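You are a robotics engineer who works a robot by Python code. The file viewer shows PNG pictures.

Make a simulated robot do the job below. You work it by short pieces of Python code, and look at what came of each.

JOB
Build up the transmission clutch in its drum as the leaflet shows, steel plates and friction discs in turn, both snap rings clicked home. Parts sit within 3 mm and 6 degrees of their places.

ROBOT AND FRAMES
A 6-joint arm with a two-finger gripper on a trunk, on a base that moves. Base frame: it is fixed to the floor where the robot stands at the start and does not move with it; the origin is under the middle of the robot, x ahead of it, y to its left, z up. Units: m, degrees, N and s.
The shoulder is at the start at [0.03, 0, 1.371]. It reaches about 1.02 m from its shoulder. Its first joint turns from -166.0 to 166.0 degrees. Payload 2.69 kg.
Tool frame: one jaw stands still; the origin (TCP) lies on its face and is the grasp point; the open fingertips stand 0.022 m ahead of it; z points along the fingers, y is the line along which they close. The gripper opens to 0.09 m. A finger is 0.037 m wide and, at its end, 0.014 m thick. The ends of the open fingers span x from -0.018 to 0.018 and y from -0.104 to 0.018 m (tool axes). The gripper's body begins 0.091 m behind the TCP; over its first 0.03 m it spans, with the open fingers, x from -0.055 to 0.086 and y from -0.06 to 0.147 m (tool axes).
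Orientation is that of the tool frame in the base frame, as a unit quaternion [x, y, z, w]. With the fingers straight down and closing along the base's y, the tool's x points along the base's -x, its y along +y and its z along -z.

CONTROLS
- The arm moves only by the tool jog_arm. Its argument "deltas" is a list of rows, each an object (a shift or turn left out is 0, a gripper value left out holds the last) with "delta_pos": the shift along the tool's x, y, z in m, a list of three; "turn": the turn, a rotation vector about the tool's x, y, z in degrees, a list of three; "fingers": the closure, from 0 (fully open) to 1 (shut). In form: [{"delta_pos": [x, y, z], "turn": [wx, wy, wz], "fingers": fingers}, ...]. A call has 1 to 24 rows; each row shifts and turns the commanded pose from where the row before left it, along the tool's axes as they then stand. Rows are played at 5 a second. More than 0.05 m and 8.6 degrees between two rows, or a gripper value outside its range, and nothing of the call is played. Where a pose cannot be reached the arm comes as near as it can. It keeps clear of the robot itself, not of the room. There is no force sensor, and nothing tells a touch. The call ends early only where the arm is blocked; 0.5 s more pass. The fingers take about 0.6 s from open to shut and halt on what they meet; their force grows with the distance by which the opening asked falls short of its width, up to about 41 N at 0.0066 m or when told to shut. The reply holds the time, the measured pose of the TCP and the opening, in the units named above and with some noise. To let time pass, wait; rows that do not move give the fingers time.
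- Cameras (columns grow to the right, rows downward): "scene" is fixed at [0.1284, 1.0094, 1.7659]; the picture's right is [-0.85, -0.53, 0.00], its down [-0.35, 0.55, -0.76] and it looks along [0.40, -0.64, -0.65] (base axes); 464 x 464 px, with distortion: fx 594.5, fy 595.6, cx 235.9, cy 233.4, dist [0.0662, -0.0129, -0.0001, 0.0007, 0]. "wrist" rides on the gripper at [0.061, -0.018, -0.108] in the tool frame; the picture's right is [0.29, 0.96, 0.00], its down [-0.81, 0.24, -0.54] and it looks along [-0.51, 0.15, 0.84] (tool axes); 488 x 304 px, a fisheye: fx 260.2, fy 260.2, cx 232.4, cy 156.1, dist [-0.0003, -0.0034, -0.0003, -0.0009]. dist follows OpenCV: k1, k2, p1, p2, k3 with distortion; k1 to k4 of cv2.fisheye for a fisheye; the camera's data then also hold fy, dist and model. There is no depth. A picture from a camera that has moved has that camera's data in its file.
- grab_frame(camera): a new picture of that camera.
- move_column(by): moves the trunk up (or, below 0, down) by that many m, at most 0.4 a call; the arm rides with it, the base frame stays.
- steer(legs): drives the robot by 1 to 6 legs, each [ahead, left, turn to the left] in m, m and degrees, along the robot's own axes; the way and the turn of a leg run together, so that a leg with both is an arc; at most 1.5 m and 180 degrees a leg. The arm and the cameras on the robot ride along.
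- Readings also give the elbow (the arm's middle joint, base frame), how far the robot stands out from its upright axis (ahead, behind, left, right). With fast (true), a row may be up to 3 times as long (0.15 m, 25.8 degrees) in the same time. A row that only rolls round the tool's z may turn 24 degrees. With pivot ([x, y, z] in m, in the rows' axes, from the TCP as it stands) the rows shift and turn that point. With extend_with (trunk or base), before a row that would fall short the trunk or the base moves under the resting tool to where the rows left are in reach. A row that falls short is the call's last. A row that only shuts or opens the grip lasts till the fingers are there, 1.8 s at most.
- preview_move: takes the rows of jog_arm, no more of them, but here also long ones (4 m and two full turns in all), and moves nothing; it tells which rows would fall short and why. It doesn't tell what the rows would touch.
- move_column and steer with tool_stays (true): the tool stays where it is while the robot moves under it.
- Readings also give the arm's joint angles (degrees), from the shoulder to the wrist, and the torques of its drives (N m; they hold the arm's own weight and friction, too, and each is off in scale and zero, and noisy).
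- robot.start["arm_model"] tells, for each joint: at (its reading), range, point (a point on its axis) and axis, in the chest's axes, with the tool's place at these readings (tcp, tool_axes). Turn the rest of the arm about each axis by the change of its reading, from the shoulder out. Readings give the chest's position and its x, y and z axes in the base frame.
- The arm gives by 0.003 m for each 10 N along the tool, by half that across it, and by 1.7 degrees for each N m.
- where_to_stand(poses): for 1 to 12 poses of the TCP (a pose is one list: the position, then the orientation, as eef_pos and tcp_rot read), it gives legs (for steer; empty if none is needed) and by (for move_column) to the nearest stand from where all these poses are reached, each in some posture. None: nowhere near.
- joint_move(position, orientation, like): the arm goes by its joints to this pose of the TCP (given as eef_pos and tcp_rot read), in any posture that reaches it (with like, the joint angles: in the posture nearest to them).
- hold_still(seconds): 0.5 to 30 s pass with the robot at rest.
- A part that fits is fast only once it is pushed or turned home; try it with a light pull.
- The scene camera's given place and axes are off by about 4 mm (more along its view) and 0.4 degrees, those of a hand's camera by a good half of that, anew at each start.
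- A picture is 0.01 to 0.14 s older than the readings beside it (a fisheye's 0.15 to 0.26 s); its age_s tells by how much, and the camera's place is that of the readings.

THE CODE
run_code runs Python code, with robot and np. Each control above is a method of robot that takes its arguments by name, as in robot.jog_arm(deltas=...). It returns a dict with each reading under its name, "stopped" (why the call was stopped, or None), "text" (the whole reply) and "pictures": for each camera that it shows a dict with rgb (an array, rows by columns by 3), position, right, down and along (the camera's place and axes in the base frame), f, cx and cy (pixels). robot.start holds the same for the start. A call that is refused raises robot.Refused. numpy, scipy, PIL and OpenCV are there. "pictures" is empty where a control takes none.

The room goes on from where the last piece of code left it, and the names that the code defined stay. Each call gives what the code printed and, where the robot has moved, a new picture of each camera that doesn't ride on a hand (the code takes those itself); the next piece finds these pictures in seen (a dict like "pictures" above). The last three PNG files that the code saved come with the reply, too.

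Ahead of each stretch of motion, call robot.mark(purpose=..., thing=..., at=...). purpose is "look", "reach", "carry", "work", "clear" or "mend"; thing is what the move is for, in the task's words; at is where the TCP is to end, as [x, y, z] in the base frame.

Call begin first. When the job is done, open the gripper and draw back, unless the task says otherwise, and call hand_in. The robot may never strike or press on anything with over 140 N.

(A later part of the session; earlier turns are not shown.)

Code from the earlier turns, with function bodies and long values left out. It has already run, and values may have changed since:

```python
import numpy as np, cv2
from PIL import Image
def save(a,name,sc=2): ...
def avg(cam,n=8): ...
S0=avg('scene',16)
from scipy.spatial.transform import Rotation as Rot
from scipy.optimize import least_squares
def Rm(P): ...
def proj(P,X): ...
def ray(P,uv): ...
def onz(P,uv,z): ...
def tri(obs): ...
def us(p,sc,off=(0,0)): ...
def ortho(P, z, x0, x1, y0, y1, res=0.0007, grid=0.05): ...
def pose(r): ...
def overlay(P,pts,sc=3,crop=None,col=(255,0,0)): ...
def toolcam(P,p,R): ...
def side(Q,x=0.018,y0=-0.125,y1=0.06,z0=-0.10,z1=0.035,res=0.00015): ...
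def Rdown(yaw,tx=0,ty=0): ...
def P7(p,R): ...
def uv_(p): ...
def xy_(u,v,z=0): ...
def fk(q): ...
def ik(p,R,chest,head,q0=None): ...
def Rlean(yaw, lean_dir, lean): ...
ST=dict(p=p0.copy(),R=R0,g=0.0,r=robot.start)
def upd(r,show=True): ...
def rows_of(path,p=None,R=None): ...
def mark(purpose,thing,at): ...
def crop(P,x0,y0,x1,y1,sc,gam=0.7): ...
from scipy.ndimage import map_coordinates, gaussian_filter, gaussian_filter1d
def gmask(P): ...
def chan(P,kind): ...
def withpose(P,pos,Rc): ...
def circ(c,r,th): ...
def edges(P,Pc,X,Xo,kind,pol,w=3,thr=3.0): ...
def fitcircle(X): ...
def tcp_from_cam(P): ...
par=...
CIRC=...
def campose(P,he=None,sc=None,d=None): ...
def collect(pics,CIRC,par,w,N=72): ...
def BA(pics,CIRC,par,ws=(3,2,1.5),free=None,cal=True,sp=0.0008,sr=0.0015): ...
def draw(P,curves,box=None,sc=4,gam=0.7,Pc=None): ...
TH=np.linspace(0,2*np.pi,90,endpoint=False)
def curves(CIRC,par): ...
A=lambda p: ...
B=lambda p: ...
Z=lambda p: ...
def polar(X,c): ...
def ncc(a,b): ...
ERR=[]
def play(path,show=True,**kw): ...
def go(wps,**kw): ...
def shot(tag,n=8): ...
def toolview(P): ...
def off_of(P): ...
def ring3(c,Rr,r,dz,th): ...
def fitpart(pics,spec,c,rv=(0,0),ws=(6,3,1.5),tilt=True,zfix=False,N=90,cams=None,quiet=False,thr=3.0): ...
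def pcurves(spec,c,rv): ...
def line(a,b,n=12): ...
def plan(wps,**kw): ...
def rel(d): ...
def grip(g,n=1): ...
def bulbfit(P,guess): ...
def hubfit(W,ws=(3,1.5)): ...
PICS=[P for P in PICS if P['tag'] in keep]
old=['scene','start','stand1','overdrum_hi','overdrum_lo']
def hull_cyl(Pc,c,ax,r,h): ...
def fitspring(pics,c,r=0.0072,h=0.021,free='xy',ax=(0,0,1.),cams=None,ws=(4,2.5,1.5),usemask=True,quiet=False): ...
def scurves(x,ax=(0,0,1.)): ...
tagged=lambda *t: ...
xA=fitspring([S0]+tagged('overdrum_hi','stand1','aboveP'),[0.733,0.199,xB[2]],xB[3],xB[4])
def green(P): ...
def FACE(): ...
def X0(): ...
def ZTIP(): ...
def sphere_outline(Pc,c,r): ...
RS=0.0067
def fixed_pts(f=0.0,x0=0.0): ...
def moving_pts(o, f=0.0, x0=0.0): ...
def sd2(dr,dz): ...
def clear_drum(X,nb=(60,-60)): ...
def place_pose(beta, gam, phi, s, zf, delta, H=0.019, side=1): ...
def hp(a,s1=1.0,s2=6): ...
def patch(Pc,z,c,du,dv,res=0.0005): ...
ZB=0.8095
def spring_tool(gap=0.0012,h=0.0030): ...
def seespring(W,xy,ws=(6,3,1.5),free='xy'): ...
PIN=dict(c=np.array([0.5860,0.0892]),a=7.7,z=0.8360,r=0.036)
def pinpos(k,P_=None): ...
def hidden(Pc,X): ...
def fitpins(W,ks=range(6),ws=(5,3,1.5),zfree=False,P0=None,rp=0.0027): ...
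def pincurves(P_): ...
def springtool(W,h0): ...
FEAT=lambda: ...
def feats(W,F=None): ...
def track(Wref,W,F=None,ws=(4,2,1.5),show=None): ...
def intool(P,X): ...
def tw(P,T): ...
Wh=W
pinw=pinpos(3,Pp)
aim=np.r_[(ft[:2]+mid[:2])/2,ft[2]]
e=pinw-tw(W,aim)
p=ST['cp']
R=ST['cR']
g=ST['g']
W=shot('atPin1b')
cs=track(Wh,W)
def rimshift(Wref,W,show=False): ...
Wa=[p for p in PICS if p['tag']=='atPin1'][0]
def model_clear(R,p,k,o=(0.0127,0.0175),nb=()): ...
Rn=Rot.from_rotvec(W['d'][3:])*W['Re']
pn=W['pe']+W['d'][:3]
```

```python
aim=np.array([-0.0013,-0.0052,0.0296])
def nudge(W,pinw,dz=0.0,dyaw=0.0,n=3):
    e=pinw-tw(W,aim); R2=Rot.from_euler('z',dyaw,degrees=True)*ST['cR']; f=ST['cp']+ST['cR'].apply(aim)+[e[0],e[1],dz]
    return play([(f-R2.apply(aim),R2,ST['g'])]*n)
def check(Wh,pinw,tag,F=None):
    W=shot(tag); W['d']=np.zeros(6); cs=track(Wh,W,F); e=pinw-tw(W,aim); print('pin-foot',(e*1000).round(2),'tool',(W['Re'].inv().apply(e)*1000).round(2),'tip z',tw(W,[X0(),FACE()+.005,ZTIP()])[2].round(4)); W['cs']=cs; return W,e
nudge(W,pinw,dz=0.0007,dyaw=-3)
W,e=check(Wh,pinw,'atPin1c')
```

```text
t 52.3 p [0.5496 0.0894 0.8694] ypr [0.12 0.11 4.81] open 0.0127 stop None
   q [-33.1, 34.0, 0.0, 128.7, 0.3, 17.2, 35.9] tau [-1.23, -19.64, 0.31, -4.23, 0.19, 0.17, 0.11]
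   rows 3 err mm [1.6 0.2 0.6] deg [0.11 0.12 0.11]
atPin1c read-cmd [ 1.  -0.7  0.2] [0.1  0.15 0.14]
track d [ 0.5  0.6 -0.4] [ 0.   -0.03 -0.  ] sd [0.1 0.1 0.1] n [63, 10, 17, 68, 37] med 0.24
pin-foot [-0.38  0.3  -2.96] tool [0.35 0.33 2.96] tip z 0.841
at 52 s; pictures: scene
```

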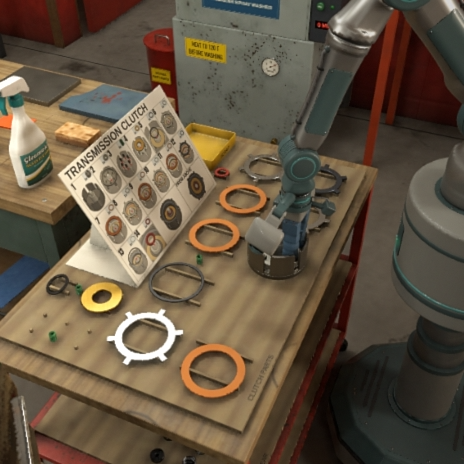

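```python
mark('clear','spring',ST['cp']+[0,0,0.06])
grip(0.82,3)
W=shot('rel1'); W['d']=np.zeros(6); track(Wh,W)
ZF=PIN['z']-0.0067
xs=np.r_[pinw[:2],ZF+.001,RS,.0185,0,0]
Image.fromarray(draw(W,scurves(xs),(170,80,280,190),8,0.5)).save('a.png')
```

```text
t 53.1 p [0.5497 0.0897 0.8695] ypr [0.12 0.22 4.82] open 0.0155 stop None
   q [-33.1, 34.1, 0.0, 128.5, 0.1, 17.4, 36.1] tau [-0.48, -19.11, 0.55, -4.55, 0.31, 0.04, 0.03]
   rows 3 err mm [1.7 0.5 0.7] deg [0.11 0.23 0.11]
rel1 read-cmd [ 1.1 -0.4  0.2] [0.06 0.23 0.15]
track d [ 0.4  0.6 -0.4] [ 0.   -0.04 -0.  ] sd [0.1 0.1 0.1] n [60, 10, 15, 63, 37] med 0.28
at 53 s; pictures: scene, a.png
```

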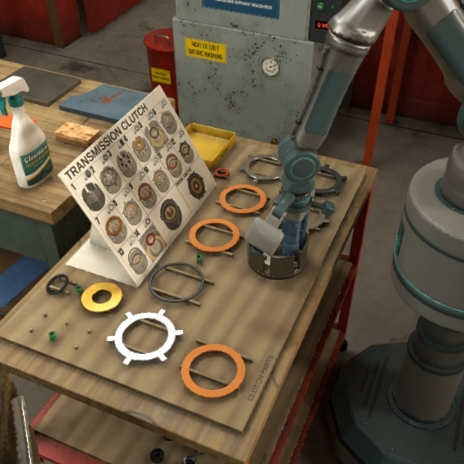

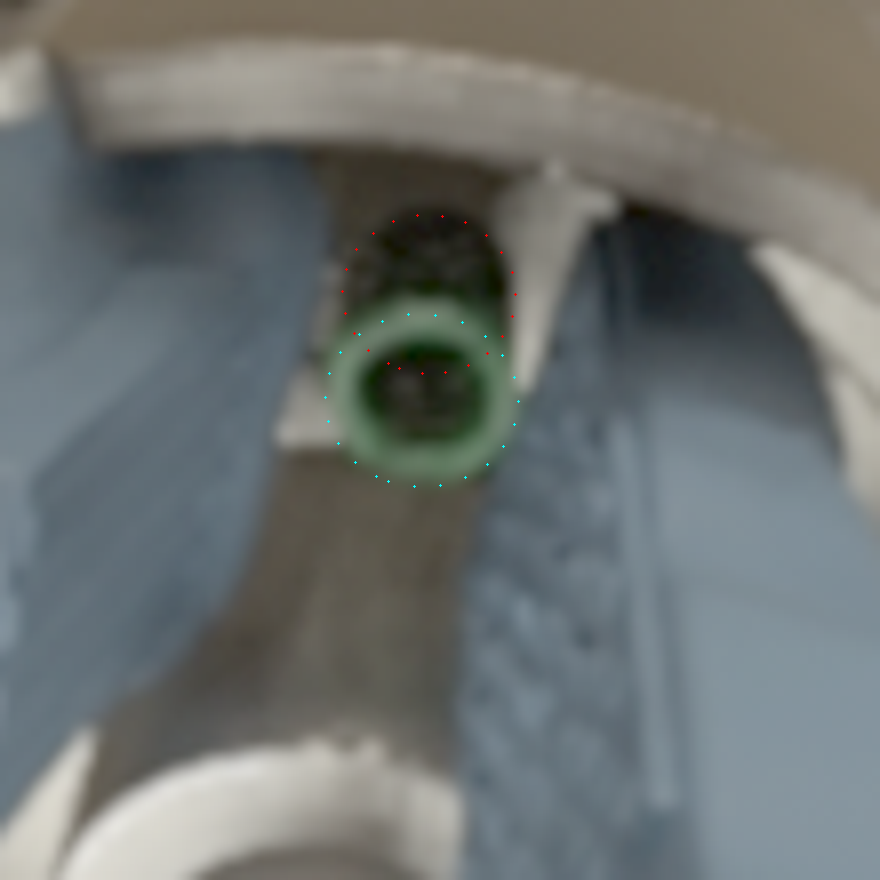

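```python
def spring_tool(gap=0.0010,h=0.0028): return np.array([X0()-0.0025,FACE()-RS-gap,ZTIP()+h])
def out_of_drum(z=0.938):
    p=ST['cp']; return [(p+ST['cR'].apply([-0.0005,0.0006,0])+[0,0,0.012],),(np.r_[p[:2],z-0.012],)]
def hover_spring(xy,R,via=(),zt=0.94,pre=None,g=0.73):
    foot=np.array([xy[0],xy[1],ZB]); tg=foot-R.apply(spring_tool()); mark('reach','spring',tg)
    p=ST['cp']; pre=out_of_drum() if pre is None else pre
    wp=list(pre)+list(via)+[(np.r_[tg[:2]*0.85+p[:2]*0.15,zt],R,g),(tg+[0,0,0.030],)]
    go(wp,v=0.2,acc=0.4,blend=0.012,w=40)
    W=shot('hovS'); x,t=seespring(W,xy,ws=(8,4,2,1.5)); Image.fromarray(draw(W,scurves(x),(90,20,350,250),4)).save('a.png'); return W,x,t
W,x,t=hover_spring(xA[:2],Rdown(80))
```

```text
t 56.7 p [0.7291 0.195  0.8702] ypr [ 0.1  -0.23 79.86] open 0.0248 stop None
   q [-29.6, 50.5, 0.0, 88.5, 0.3, 40.7, -42.6] tau [0.94, -27.24, 0.24, -7.95, 0.15, -0.14, 0.01]
   rows 16 err mm [2.1 0.7 0.3] deg [ 0.25  0.06 -0.14]
hovS read-cmd [1.9 0.2 0.5] [ 0.16  0.17 -0.13]
spring [0.7315 0.1938 0.8105 0.0067 0.0185] [0. 0.] n 54 med 0.26
   foot in tool [ 0.0003 -0.0029  0.0609]
at 57 s; pictures: scene, a.png
```

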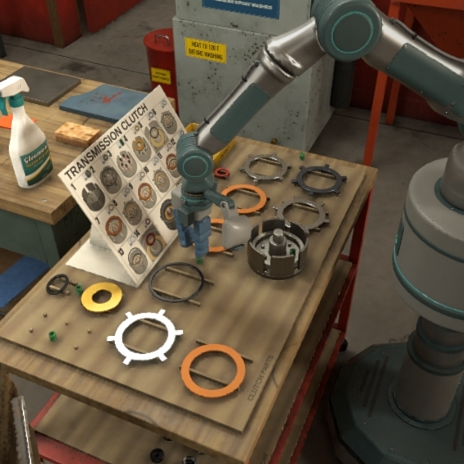

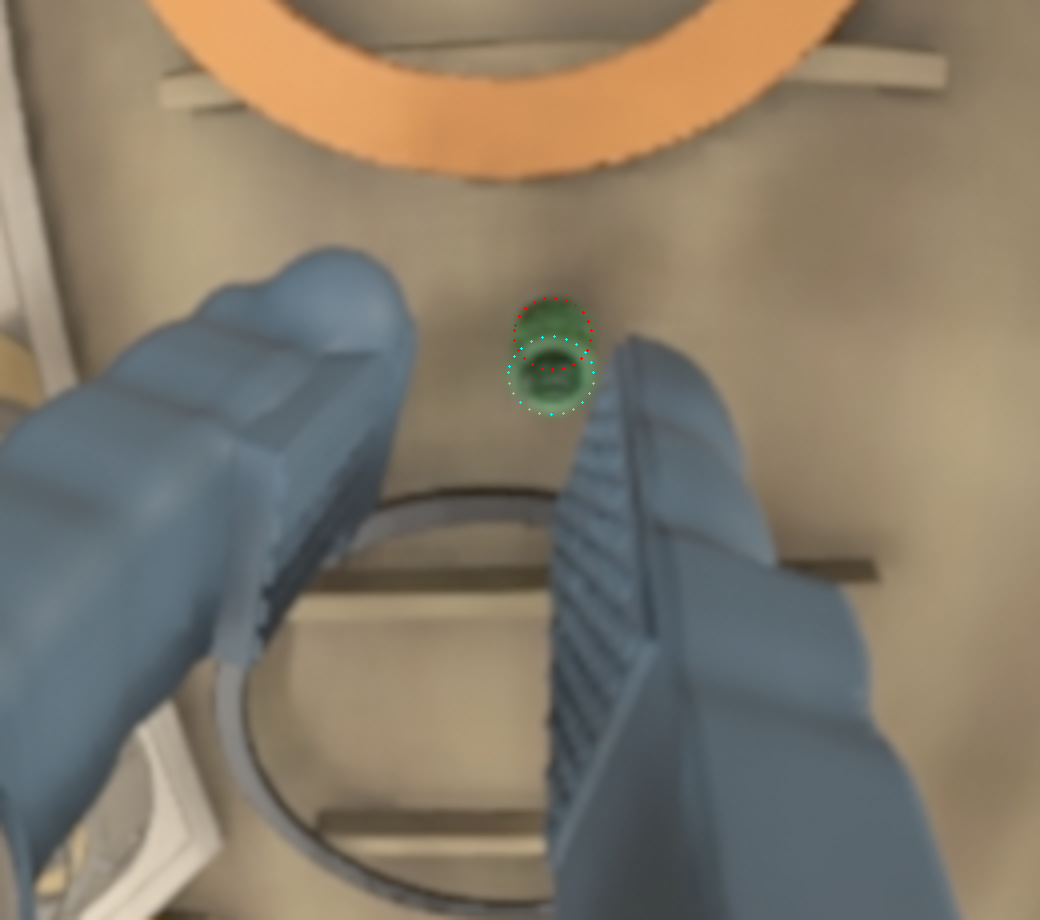

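```python
def take_spring(W,x,t):
    d=t-spring_tool()
    go([(rel([d[0],d[1],0.010]),),(rel(d),)],v=0.05,acc=0.2,blend=0.003)
    W=shot('atS'); x,t=seespring(W,x,ws=(5,3,1.5)); d=t-spring_tool(gap=0.0002); a1=draw(W,scurves(x),(150,70,280,190),5)
    if abs(d[0])>0.003 or abs(d[1])>0.004 or abs(d[2])>0.003 or ERR[-1][2]>3: print('CHECK',d); Image.fromarray(a1).save('a.png'); return None
    p1=rel([0 if abs(d[0])<.0012 else d[0],d[1],d[2] if d[2]>0.0005 else 0]); R=ST['cR']
    play([(p1,R,ST['g'])]+[(p1,R,0.895)]*4)
    W=shot('gripS'); x,t=seespring(W,x,ws=(3,1.5),free='xyab')
    Image.fromarray(np.hstack([a1,draw(W,scurves(x),(150,70,280,190),5)])).save('a.png')
    return t if 0.0118<ST['r']['opening']<0.0138 else None
hS=take_spring(W,x,t); print(hS)
```

```text
t 58.1 p [0.7254 0.1931 0.8382] ypr [ 0.1  -0.23 79.86] open 0.0248 stop None
   q [-29.7, 53.3, 0.0, 88.9, 0.3, 37.5, -42.6] tau [1.0, -29.2, -0.39, -7.33, 0.23, -0.06, 0.06]
   rows 5 err mm [ 1.4 -0.5 -1.2] deg [ 0.25  0.06 -0.14]
atS read-cmd [ 1.1 -0.3 -1.7] [ 0.23  0.05 -0.11]
spring [0.7316 0.1923 0.8105 0.0067 0.0185] [0. 0.] n 69 med 0.4
   foot in tool [-0.     -0.0066  0.0282]
t 59.3 p [0.7259 0.1938 0.8394] ypr [ 0.25 -0.06 79.86] open 0.0124 stop None
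   q [-29.5, 53.5, 0.0, 88.4, 0.4, 38.0, -42.7] tau [1.4, -27.83, 0.6, -7.57, -0.12, -0.19, 0.06]
   rows 5 err mm [0.3 0.5 0. ] deg [ 0.1   0.24 -0.14]
gripS read-cmd [ 0.8  0.2 -0.2] [ 0.16  0.23 -0.13]
spring [0.7323 0.1938 0.8105 0.0067 0.0185] [-0.8 -2.2] n 54 med 0.44
   foot in tool [-0.0013 -0.0058  0.0296]
[-0.0013 -0.0058  0.0296]
at 59 s; pictures: scene, a.png
```

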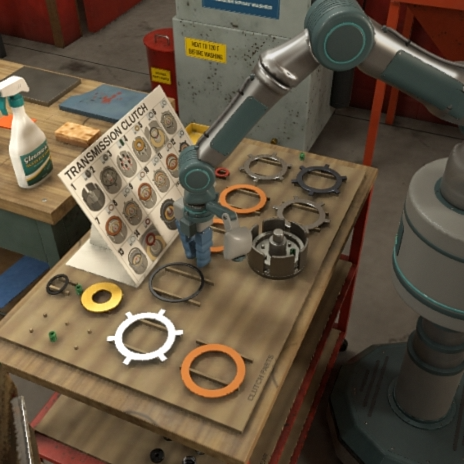

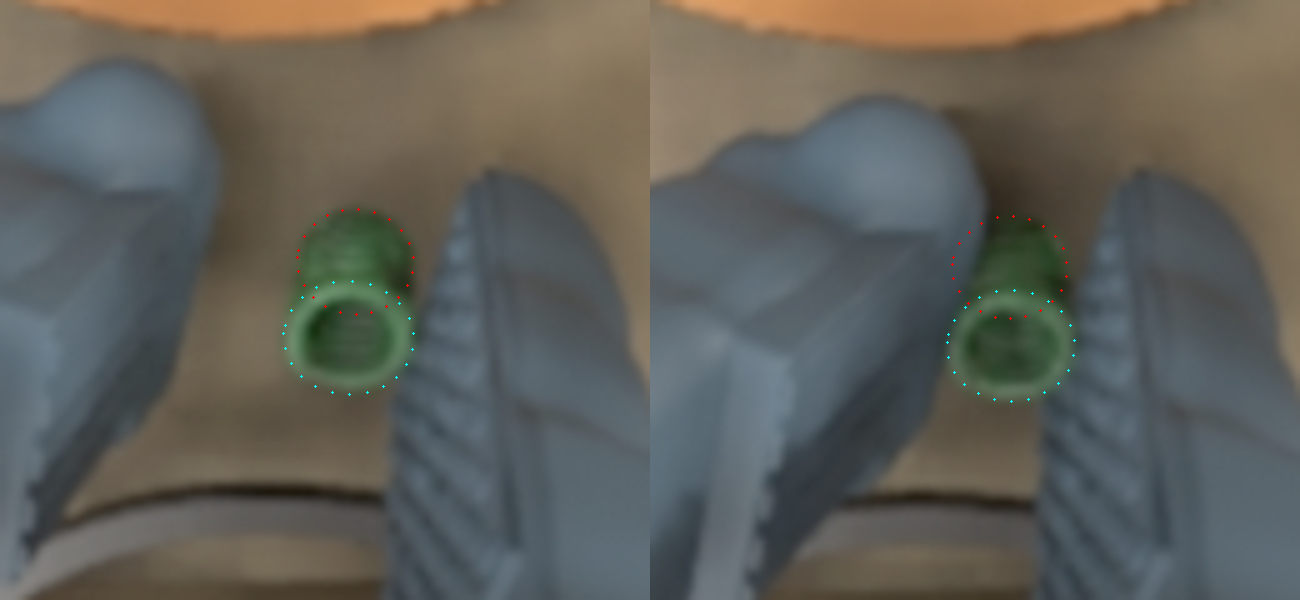

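```python
def springtop(W,h0):
    c=tw(W,h0-[0,0,0.0190]); m=W.get('mask'); W['mask']=np.zeros((304,488),np.uint8)
    c,_=fitpart([W],[(0.0047,0,'lum',1,None),(0.0067,0,'gr',-1,'far')],c,ws=(3,2,1.5),tilt=False,zfix=True,N=40,thr=2.0); W['mask']=gmask(W)
    t=intool(W,c); return np.array([t[0],t[1],h0[2]]),c
print(springtop(Wh,np.array([-0.0008,-0.006,0.0296]))[0])
def wrapyaw(y): return (y+130)%360-130
def hover_pin(k,hS,via=(),yaw=None,lift=0.04):
    yaw=wrapyaw(PIN['a']+60*k-180-3) if yaw is None else yaw; Rs=Rdown(yaw); pin=pinpos(k); tg=np.array([pin[0],pin[1],0.880])-Rs.apply(hS)
    mark('carry','spring',tg-[0,0,0.04]); p=ST['cp']; zt=0.942
    wp=[(p+[0,0,lift],)]+(list(via) or [(np.r_[p[:2]*0.8+tg[:2]*0.2,zt],)])+[(np.r_[tg[:2],zt],Rs),(tg,)]
    go(wp,v=0.18,acc=0.4,blend=0.015,w=40)
    return look_pin(k,hS)
def look_pin(k,hS):
    W=shot('hovPin'); W['d']=np.zeros(6); Pp=fitpins(W,ks=[k]); a,c=springtop(W,hS); print('pin in tool',intool(W,pinpos(k,Pp)),'spring',a)
    Image.fromarray(draw(W,[circ(pinpos(k,Pp),.0028,TH[::6]),circ(c,.0047,TH[::4]),circ(c,.0067,TH[::4])],(100,20,330,230),5)).save('a.png')
    return W,pinpos(k,Pp),a
Wh,pinw,aim=hover_pin(4,hS)
```

```text
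fit [0.5503 0.0865 0.9007] tilt deg [-0.  0.] n 56 med 0.28 inl 50
[-0.0012 -0.0047  0.0296]
t 62.1 p [0.5661 0.0568 0.9082] ypr [ 0.22  0.13 64.52] open 0.0124 stop None
   q [-27.9, 28.0, 0.0, 129.8, 0.3, 22.2, -29.1] tau [1.62, -18.48, 0.35, -5.49, 0.24, -0.09, -0.03]
   rows 12 err mm [-0.5 -0.4 -1.4] deg [-0.03  0.25 -0.18]
hovPin read-cmd [ 0.7 -0.5 -1.1] [ 0.02  0.25 -0.1 ]
pins [0.5831 0.0889 7.6997 0.836 ] rp 0.0030 used [4] n 23 med 0.17
fit [0.5722 0.0564 0.8978] tilt deg [-0. -0.] n 60 med 0.32 inl 44
pin in tool [-0.     -0.0027  0.0725] spring [-0.0018 -0.0047  0.0296]
at 62 s; pictures: scene, a.png
```

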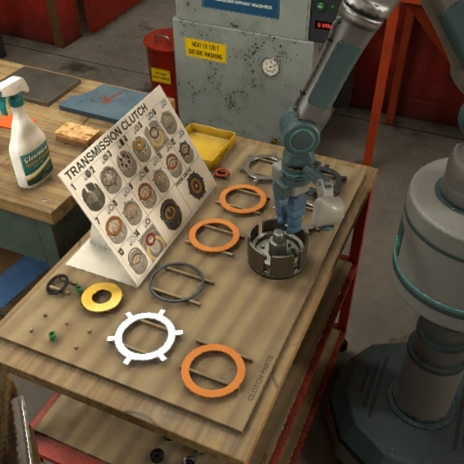

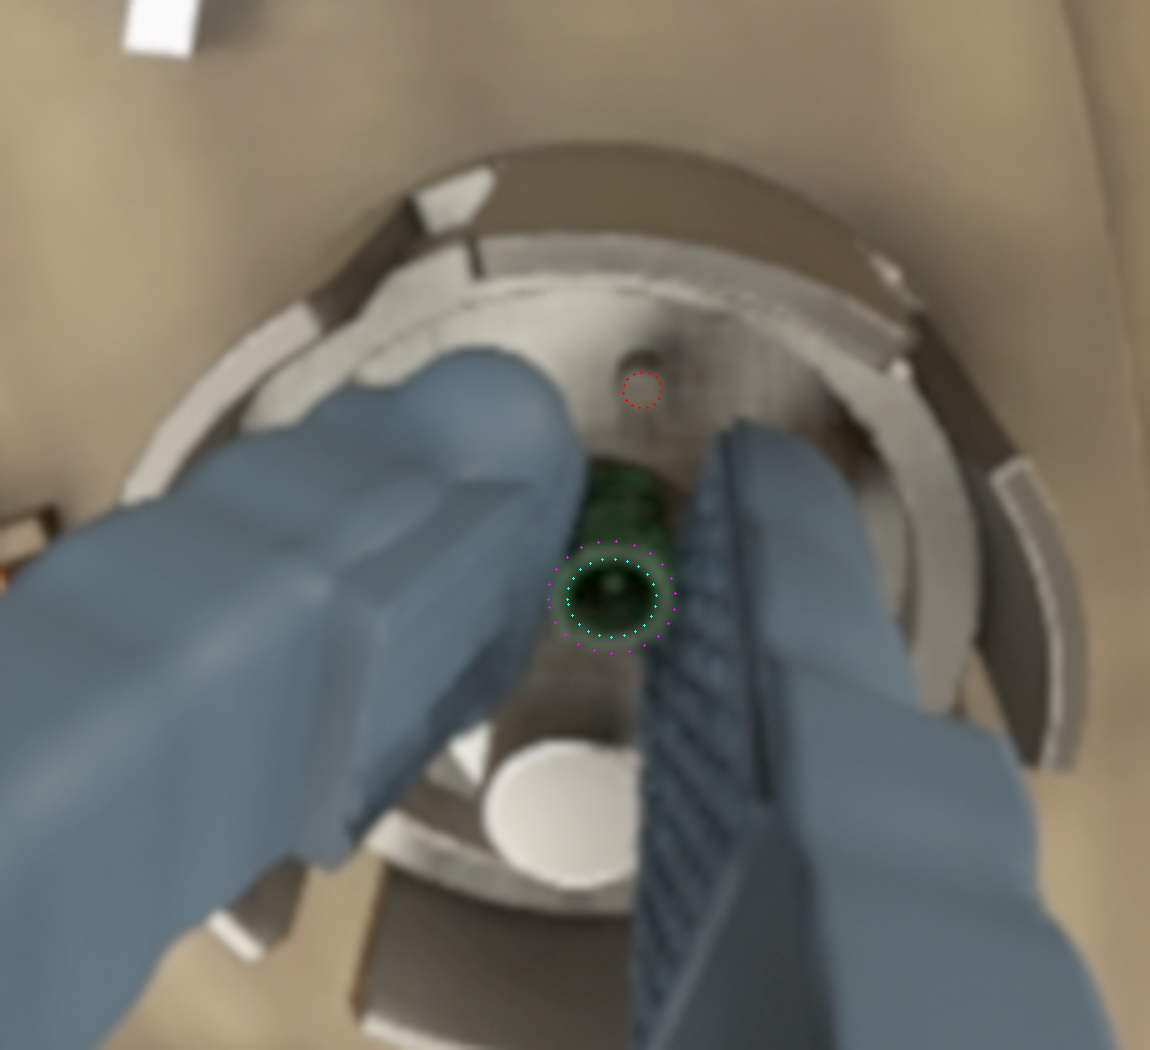

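```python
names=['start','stand1','overdrum_hi','overdrum_lo','prep2','liftP','aboveP','afterP']
CALP=[P for P in PICS if P['tag'] in names]
h1=[P for P in PICS if P['tag']=='hovPin1'][0]; hs=[P for P in PICS if P['tag'] in('hovS','atS','gripS','atPin1','hovB')]
CALP+= [h1,Wh]+hs
dr=old+['afterP','hovPin1','hovPin','atPin1','scene_p']
CI=CIRC[:6]+[C+(old,) for C in CIRC[6:9]]+[C+(dr,) for C in CIRC[9:11]]+[CIRC[11]+(old+['afterP'],),CIRC[12]+(dr,)]
for P in CALP: P.pop('mask',None)
Wh['d']=np.array([0.0028,0.0003,0,0,0,0])
BA([S0]+CALP,CI,par,ws=(4,2.5,1.5))
print(FACE(),X0(),ZTIP())
Image.fromarray(np.hstack([draw(Wh,curves(CIRC[9:],par),(100,20,330,230),4),crop(Wh,215,82,243,112,28,1.0)])).save('a.png')
```

```text
zf=0.8197(1.9) rfo=0.0618(0.1) rfi=0.0454(0.1) f1x=0.5346(0.5) f1y=0.4347(0.5) f2x=0.7503(0.5) f2y=0.1025(0.5) f3x=0.7663(0.6) f3y=-0.0582(0.6) px=0.5608(0.4) py=0.2569(0.5) pz=0.8322(1.9) pro=0.0614(0.1) pri=0.0519(0.2) pzf=0.8179(1.9) prh=0.0209(0.2) dx=0.5848(0.5) dy=0.0884(0.4) dz=0.8769(1.9) dro=0.0688(0.1) dri=0.0641(0.1) hz=0.8688(1.9) hr=0.0194(0.1) tz=0.8920(1.9) tr=0.0112(0.1)
he [ 3.234  -1.4401 -1.1376] [-0.0995  0.0218  0.0702] sd [0.466  0.4766 1.8213] sc [ 2.0974 -2.3415 -1.0949] [-0.0654  0.0595 -0.4148]
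scene 663 med 0.09 [ 0.  0. -0.] [ 0. -0. -0.]
start 579 med 0.28 [0.3 0.2 0.5] [ 0.06 -0.03  0.07]
stand1 724 med 0.23 [ 0.5 -0.7  0.5] [ 0.    0.03 -0.06]
overdrum_hi 806 med 0.13 [0.2 1.2 0.4] [ 0.07 -0.02  0.06]
overdrum_lo 681 med 0.17 [-0.8 -0.1 -0.1] [0.01 0.   0.03]
prep2 114 med 0.24 [ 1.  -0.8 -0.7] [-0.05 -0.01 -0.02]
liftP 107 med 0.26 [ 0.5 -0.7 -1.5] [-0.08 -0.01 -0.01]
aboveP 232 med 0.21 [-0.8 -0.   0.9] [0.01 0.01 0.03]
afterP 511 med 0.21 [-0.4  0.  -1.2] [ 0.02  0.07 -0.21]
hovPin1 376 med 0.24 [-0.2 -0.2 -0.3] [0.03 0.04 0.08]
hovPin 202 med 0.2 [0.8 0.3 1. ] [-0.    0.03  0.01]
hovB 170 med 0.18 [-0.6 -0.3 -1.3] [-0.09 -0.05 -0.  ]
atPin1 287 med 0.24 [-0.2  1.5 -0.3] [ 0.04 -0.1   0.  ]
hovS 127 med 0.33 [-0.1 -0.2  0.5] [-0.01 -0.01  0.02]
atS 104 med 0.37 [-0.1  0.4  1.7] [0.   0.01 0.  ]
gripS 103 med 0.33 [-0.1 -0.5 -0. ] [-0.04 -0.03  0.01]
0.0006599382358001629 0.0027340157099567178 0.02746235799430398
at 62 s; pictures: a.png
```

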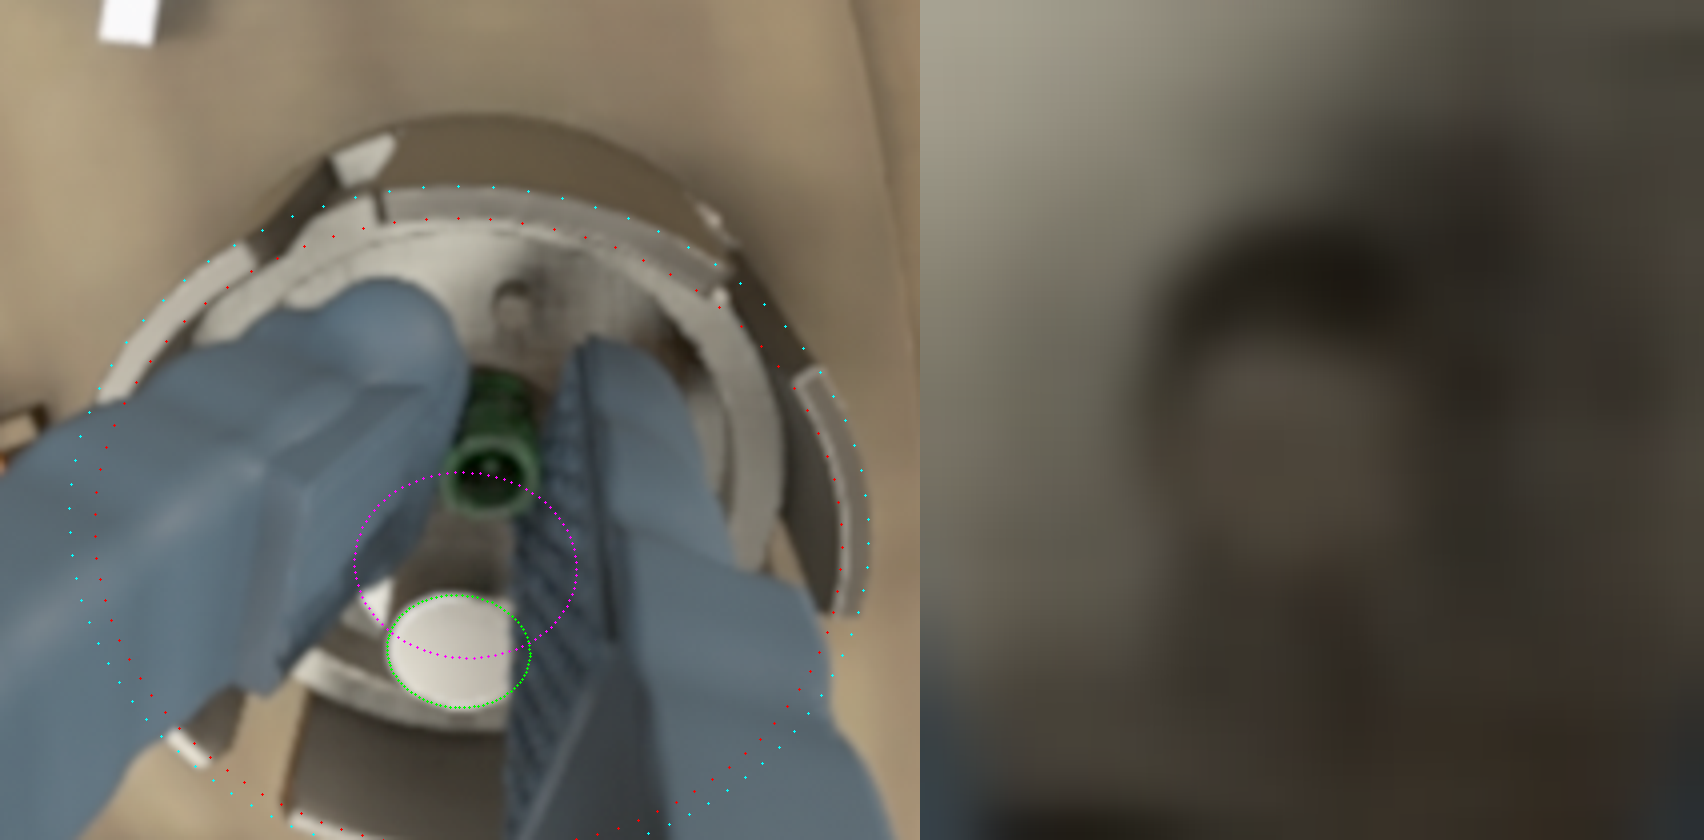

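```python
Sc=campose(S0); ZB=0.8088; PIN['z']=0.8354; ZRIM=0.8430
PIN['c']=np.array([0.5852,0.0876])
p3=pinpos(3,fitpins(h1,ks=[3])); p4=pinpos(4,fitpins(Wh,ks=[4])); print(p3,p4,pinpos(3),pinpos(4))
FEAT=lambda:[((par['dx'],par['dy'],par['dz']),par['dri']),((par['dx'],par['dy'],par['dz']),par['dro']),((par['dx'],par['dy'],par['tz']),par['tr'])]
pinw=p4; aim,_=springtop(Wh,np.array([0,-0.006,0.0295])); aim[1]-=0.0005; print(aim)
def lower_spring(Wh,pinw,tipz=0.8408):
    e=pinw-tw(Wh,aim); tz=tw(Wh,[X0(),FACE()+.005,ZTIP()])[2]; tg=ST['cp']+[e[0],e[1],tipz-tz]
    go([(tg+[0,0,0.028],),(tg,)],v=0.04,acc=0.15,blend=0.005)
    return check(Wh,pinw,'atPin')
W,e=lower_spring(Wh,pinw)
Image.fromarray(draw(W,[np.concatenate(W['cs']),circ(pinw,.003,TH[::6])],(80,20,350,290),4,.6)).save('a.png')
```

```text
pins [0.5853 0.0874 7.7003 0.8354] rp 0.0025 used [3] n 24 med 0.12
pins [0.5847 0.0881 7.6997 0.8354] rp 0.0031 used [4] n 23 med 0.17
[0.5497 0.0826 0.8354] [0.571  0.0548 0.8354] [0.5495 0.0828 0.8354] [0.5715 0.0543 0.8354]
fit [0.5738 0.055  0.8989] tilt deg [-0. -0.] n 60 med 0.32 inl 43
[-0.0006 -0.0067  0.0295]
t 63.7 p [0.5652 0.0581 0.8692] ypr [ 0.32  0.07 64.58] open 0.0124 stop None
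   q [-28.2, 33.5, 0.0, 129.9, 0.6, 16.7, -29.1] tau [0.22, -17.99, 0.79, -4.47, 0.13, -0.13, -0.02]
   rows 7 err mm [1.7 0.9 0.8] deg [ 0.07  0.32 -0.12]
atPin read-cmd [1. 0. 1.] [ 0.08  0.36 -0.09]
track d [-0.6  0.6  1.6] [-0.    0.02  0.  ] sd [0.1 0.1 0.1] n [65, 21, 42, 77, 40] med 0.14
pin-foot [ 1.03 -0.82 -6.  ] tool [ 0.29 -1.32  5.99] tip z 0.8435
at 64 s; pictures: scene, a.png
```

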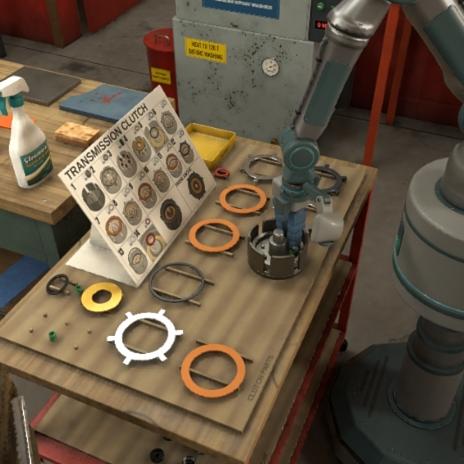

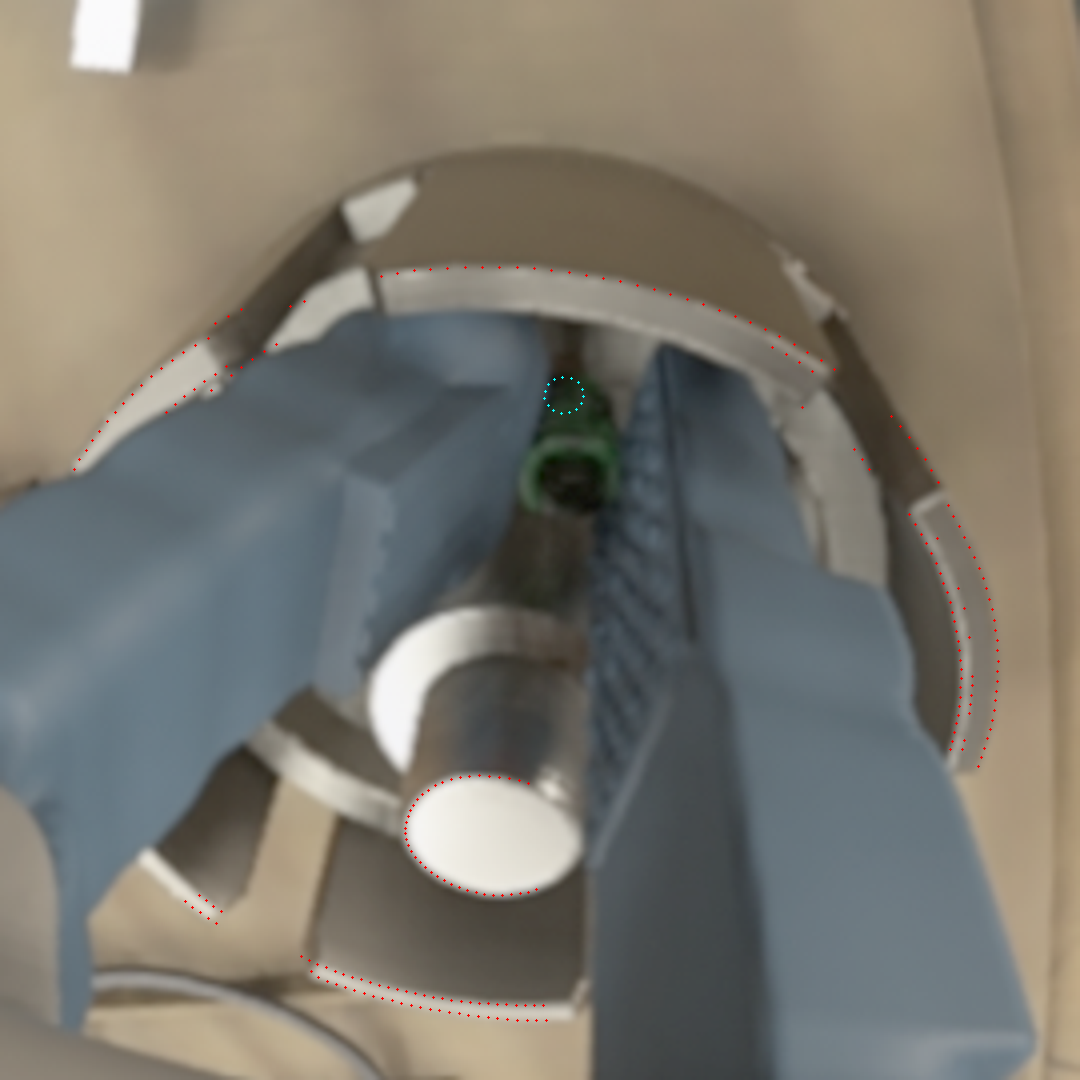

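```python
def settle_release(W,e,Wh,pinw,tipz=0.8408,tol=0.0007):
    for i in range(3):
        tz=tw(W,[X0(),FACE()+.005,ZTIP()])[2]
        if np.hypot(*e[:2])<tol and (tz<tipz+0.002 or i>0): break
        nudge(W,pinw,dz=max(-0.003,min(0,tipz-tz)) if i==0 else 0); W,e=check(Wh,pinw,'atPin')
    if np.hypot(*e[:2])>=tol+0.0002: print('NOT RELEASED'); return W
    mark('clear','spring',ST['cp']+[0,0,0.06]); grip(0.82,3)
    W=shot('rel'); W['d']=np.zeros(6); track(Wh,W); xs=np.r_[pinw[:2],PIN['z']-0.0067+.001,RS,.0185,0,0]
    Image.fromarray(draw(W,scurves(xs),(170,80,280,190),8,0.5)).save('a.png'); return W
W=settle_release(W,e,Wh,pinw)
```

```text
t 64.4 p [0.5653 0.0581 0.8691] ypr [ 0.44  0.27 64.42] open 0.0124 stop None
   q [-28.2, 33.7, 0.0, 129.5, 0.7, 17.1, -29.3] tau [1.18, -15.35, 0.2, -3.57, 0.07, -0.43, -0.08]
   rows 3 err mm [0.8 1.7 3.5] deg [-0.05  0.51 -0.28]
atPin read-cmd [0.5 1.2 3.5] [-0.11  0.54 -0.18]
track d [-0.7  0.  -0.7] [0.01 0.03 0.  ] sd [0.1 0.1 0.1] n [65, 19, 41, 74, 40] med 0.15
pin-foot [ 0.68 -0.46 -3.44] tool [ 0.11 -0.84  3.43] tip z 0.841
t 65.1 p [0.5654 0.058  0.8691] ypr [ 0.6   0.3  64.43] open 0.0124 stop None
   q [-28.0, 33.7, 0.0, 129.5, 1.2, 17.2, -29.8] tau [2.95, -15.29, 0.26, -3.94, -0.25, -0.63, -0.04]
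   rows 3 err mm [0.2 2.1 3.5] deg [-0.02  0.67 -0.28]
atPin read-cmd [-0.   1.5  3.5] [-0.05  0.66 -0.21]
track d [-0.7  0.1 -0.7] [0.02 0.02 0.  ] sd [0.1 0.1 0.1] n [64, 18, 43, 75, 40] med 0.17
pin-foot [ 0.69 -0.45 -3.42] tool [ 0.09 -0.85  3.42] tip z 0.841
t 65.8 p [0.5654 0.0571 0.8694] ypr [ 0.72  0.5  64.27] open 0.0124 stop None
   q [-27.8, 33.8, 0.0, 129.4, 1.6, 17.4, -30.2] tau [3.37, -15.64, 0.5, -3.87, -0.6, -1.02, -0.11]
   rows 3 err mm [-0.5  1.6  3.8] deg [-0.14  0.86 -0.43]
atPin read-cmd [-0.5  1.1  4.3] [-0.04  0.89 -0.32]
track d [-0.5  0.6 -1.5] [0.02 0.01 0.  ] sd [0.1 0.1 0.1] n [62, 15, 42, 73, 40] med 0.14
pin-foot [ 0.28 -0.08 -3.38] tool [-0.07 -0.34  3.38] tip z 0.841
t 66.6 p [0.5652 0.057  0.8692] ypr [ 0.72  0.5  64.43] open 0.0165 stop None
   q [-27.8, 33.9, 0.0, 129.2, 1.3, 17.6, -29.9] tau [3.07, -14.57, -0.24, -4.78, -0.41, -1.06, -0.14]
   rows 3 err mm [-0.7  1.5  3.6] deg [-0.14  0.86 -0.28]
rel read-cmd [-0.6  1.2  3.8] [-0.15  0.84 -0.22]
track d [ 0.4  0.1 -1.2] [-0.    0.01 -0.  ] sd [0.1 0.1 0.1] n [59, 16, 43, 64, 40] med 0.14
at 67 s; pictures: scene, a.png
```

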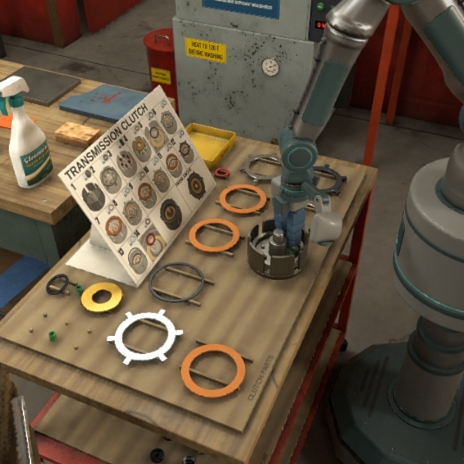

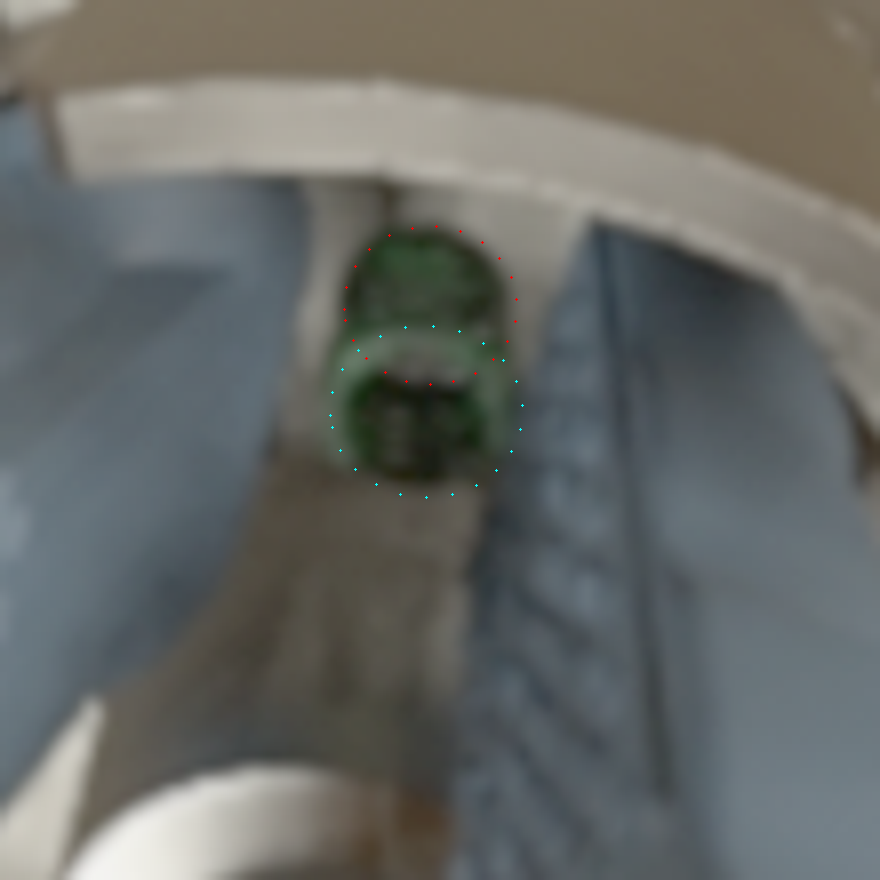

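```python
def out_of_drum(z=0.938):
    p=ST['cp']; e=np.r_[ERR[-1][:2]/1000,0]; e=e if np.linalg.norm(e)>.0012 else 0*e
    return [(p+e+ST['cR'].apply([-0.0005,0.0008,0])+[0,0,0.006],),(np.r_[(p+e)[:2],z-0.012],)]
def hover_spring(xy,R,via=(),zt=0.94,pre=None,g=0.73):
    foot=np.array([xy[0],xy[1],ZB]); tg=foot-R.apply(spring_tool()); mark('reach','spring',tg)
    p=ST['cp']; pre=out_of_drum() if pre is None else pre
    wp=list(pre)+list(via)+[(np.r_[tg[:2]*0.85+p[:2]*0.15,zt],R,g),(tg+[0,0,0.030],)]
    go(wp,v=0.22,acc=0.35,blend=0.012,w=40)
    W=shot('hovS'); x,t=seespring(W,xy,ws=(8,4,2,1.5)); Image.fromarray(draw(W,scurves(x),None,3)).save('a.png'); return W,x,t
W,x,t=hover_spring([0.7252,-0.3172],Rdown(110))
```

```text
t 70.7 p [ 0.7177 -0.3196  0.8684] ypr [  0.04  -0.25 109.63] open 0.0244 stop None
   q [24.1, 40.4, 0.0, 112.8, 0.3, 26.6, -126.1] tau [0.39, -23.55, -0.07, -7.15, 0.03, -0.03, 0.14]
   rows 15 err mm [-0.8 -0.2 -0.7] deg [ 0.23  0.12 -0.37]
hovS read-cmd [-0.3 -1.2 -1.1] [ 0.21  0.07 -0.33]
spring [ 0.7264 -0.3162  0.8098  0.0067  0.0185] [0. 0.] n 55 med 0.3
   foot in tool [-0.0012 -0.0092  0.0592]
at 71 s; pictures: scene, a.png
```

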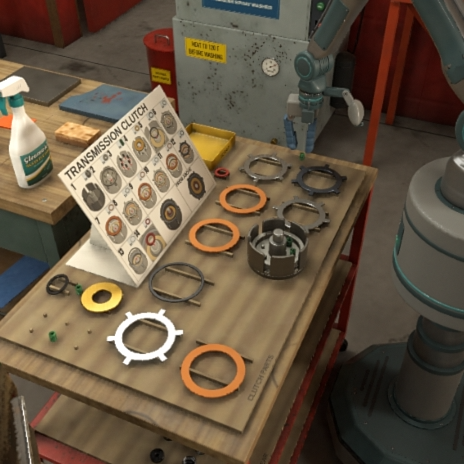

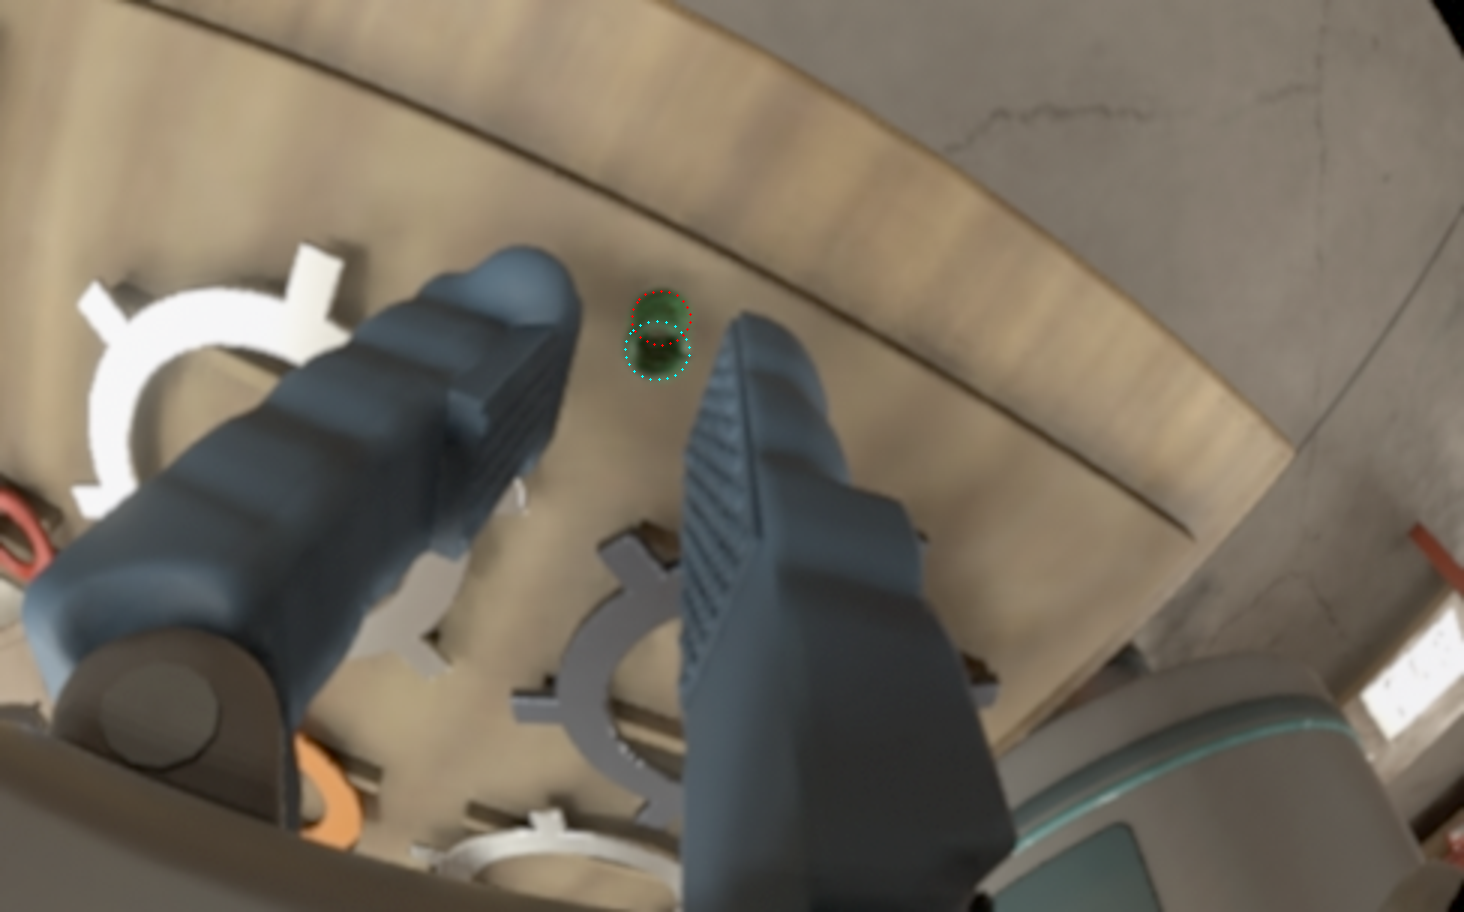

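```python
def locate(W,ws=(5,3,1.5)):
    """correct a picture's pose by the drum's circles"""
    d=np.zeros(6); th=np.linspace(0,2*np.pi,160,endpoint=False); c0=[par['dx'],par['dy']]
    L=[(par['dz'],par['dri'],'lum',1,'far'),(par['dz'],par['dro'],'blue',-1,None),(par['tz'],par['tr'],'lum',-1,None)]
    for w in ws:
        Pc=campose(W,d=d); obs=[]
        for z,r,kind,pol,flt in L:
            t_=th if r>.03 else th[::2]; X=circ([*c0,z],r,t_); u,n,ok=edges(W,Pc,X,circ([*c0,z],r+.002,t_),kind,pol,w,4)
            if r>.03: ok&=np.abs((np.degrees(t_)-8.15+30)%60-30)<19
            if flt: ok&=((X-Pc['position'])[:,:2]*np.c_[np.cos(t_),np.sin(t_)]).sum(1)>0.012
            if ok.sum()>4: obs.append((X[ok],u[ok],n[ok]))
        def res(y,raw=False):
            Q=campose(W,d=y); e=np.concatenate([((proj(Q,X)-u)*n).sum(1) for X,u,n in obs])
            return e if raw else np.r_[np.sign(e)*np.sqrt(np.log1p((e/max(.4,w/4))**2))*.4,y[:2]/.004,y[2]/.0008,y[3:]/.0012]
        d=least_squares(res,d,x_scale=.001).x
    W['d']=d; e=res(d,True); print('locate d',(d[:3]*1000).round(1),'n',[len(o[0]) for o in obs],'med',np.median(abs(e)).round(2))
def look_pin(k,hS):
    W=shot('hovPin',12); locate(W); Pp=fitpins(W,ks=[k]); a,c=springtop(W,hS); a[1]-=0.0008; print('pin',pinpos(k,Pp),'vs',pinpos(k),'in tool',intool(W,pinpos(k,Pp)),'spring',a)
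    im=draw(W,[circ(pinpos(k,Pp),.0028,TH[::6]),circ(c,.0047,TH[::4]),circ(c,.0067,TH[::4])]+curves(CIRC[9:11]+CIRC[12:],par),(100,20,330,230),4)
    u=proj(campose(W),pinpos(k,Pp))[0].astype(int); Image.fromarray(np.hstack([im,draw(W,[circ(pinpos(k,Pp),.0028,TH[::4]),circ(pinpos(k,Pp)-[0,0,.0067],.003,TH[::4])],(u[0]-14,u[1]-17,u[0]+14,u[1]+13),28,0.9)])).save('b.png')
    return W,pinpos(k,Pp),a
hS=take_spring(W,x,t); print(hS)
if hS is not None: Wh,pinw,aim=hover_pin(5,hS)
```

```text
t 71.9 p [ 0.7203 -0.316   0.8555] ypr [ -0.13   0.19 109.63] open 0.0244 stop None
   q [23.5, 42.4, 0.0, 111.9, -0.2, 25.5, -125.2] tau [-0.88, -4.3, -0.02, -1.47, 0.24, -2.05, 0.03]
   rows 5 err mm [ 0.3  1.3 15.4] deg [-0.13 -0.19 -0.37]
atS read-cmd [ 0.3  0.7 15. ] [-0.16 -0.17 -0.33]
spring [ 0.7268 -0.3178  0.8098  0.0067  0.0185] [0. 0.] n 60 med 0.28
   foot in tool [ 0.0031 -0.0056  0.0463]
CHECK [0.0029 0.0006 0.0161]
None
at 72 s; pictures: scene, a.png
```

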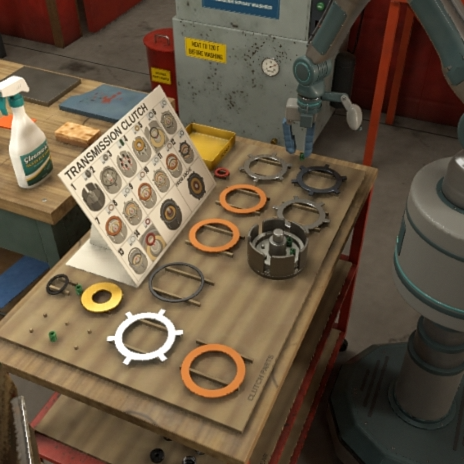

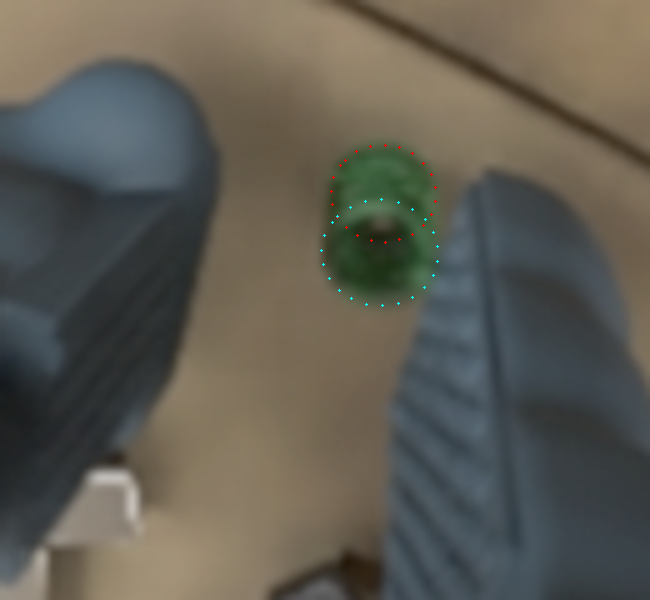

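```python
mark('mend','spring',ST['cp'])
go([(ST['cp']+[0,0,0.022],)],v=0.05,acc=0.2)
W=shot('hovS'); x,t=seespring(W,x,ws=(6,3,1.5)); Image.fromarray(draw(W,scurves(x),(150,70,280,190),5)).save('a.png')
def take_spring(W,x,t,gap=0.0032):
    d=t-spring_tool(gap=gap)
    go([(rel([d[0],d[1],max(0,d[2]-0.022)]),),(rel(d),)],v=0.05,acc=0.2,blend=0.002)
    W=shot('atS'); x,t=seespring(W,x,ws=(5,3,1.5)); d=t-spring_tool(gap=0.0002); a1=draw(W,scurves(x),(150,70,280,190),5)
    if abs(d[0])>0.004 or abs(d[1])>0.006 or abs(d[2])>0.0035 or ERR[-1][2]>3.5: print('CHECK',d); Image.fromarray(a1).save('a.png'); return None
    p1=rel([0 if abs(d[0])<.0008 else d[0],d[1],d[2] if d[2]>0.0005 else 0]); R=ST['cR']
    play([(p1,R,ST['g'])]*2+[(p1,R,0.895)]*4)
    W=shot('gripS'); x,t=seespring(W,x,ws=(3,1.5),free='xyab')
    Image.fromarray(np.hstack([a1,draw(W,scurves(x),(150,70,280,190),5)])).save('a.png')
    return t if 0.0118<ST['r']['opening']<0.0138 else None
```

```text
t 73.1 p [ 0.7193 -0.3159  0.8611] ypr [  0.04  -0.25 109.7 ] open 0.0244 stop None
   q [23.6, 41.2, 0.0, 112.7, 0.3, 26.0, -125.7] tau [0.61, -23.68, -0.39, -5.67, 0.22, -0.11, 0.0]
   rows 4 err mm [-0.7  1.4 -1. ] deg [ 0.23  0.12 -0.3 ]
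hovS read-cmd [-0.3  1.2 -1. ] [ 0.18  0.11 -0.32]
spring [ 0.7249 -0.3154  0.8098  0.0067  0.0185] [0. 0.] n 58 med 0.35
   foot in tool [ 0.0013 -0.0051  0.0523]
at 73 s; pictures: scene, a.png
```

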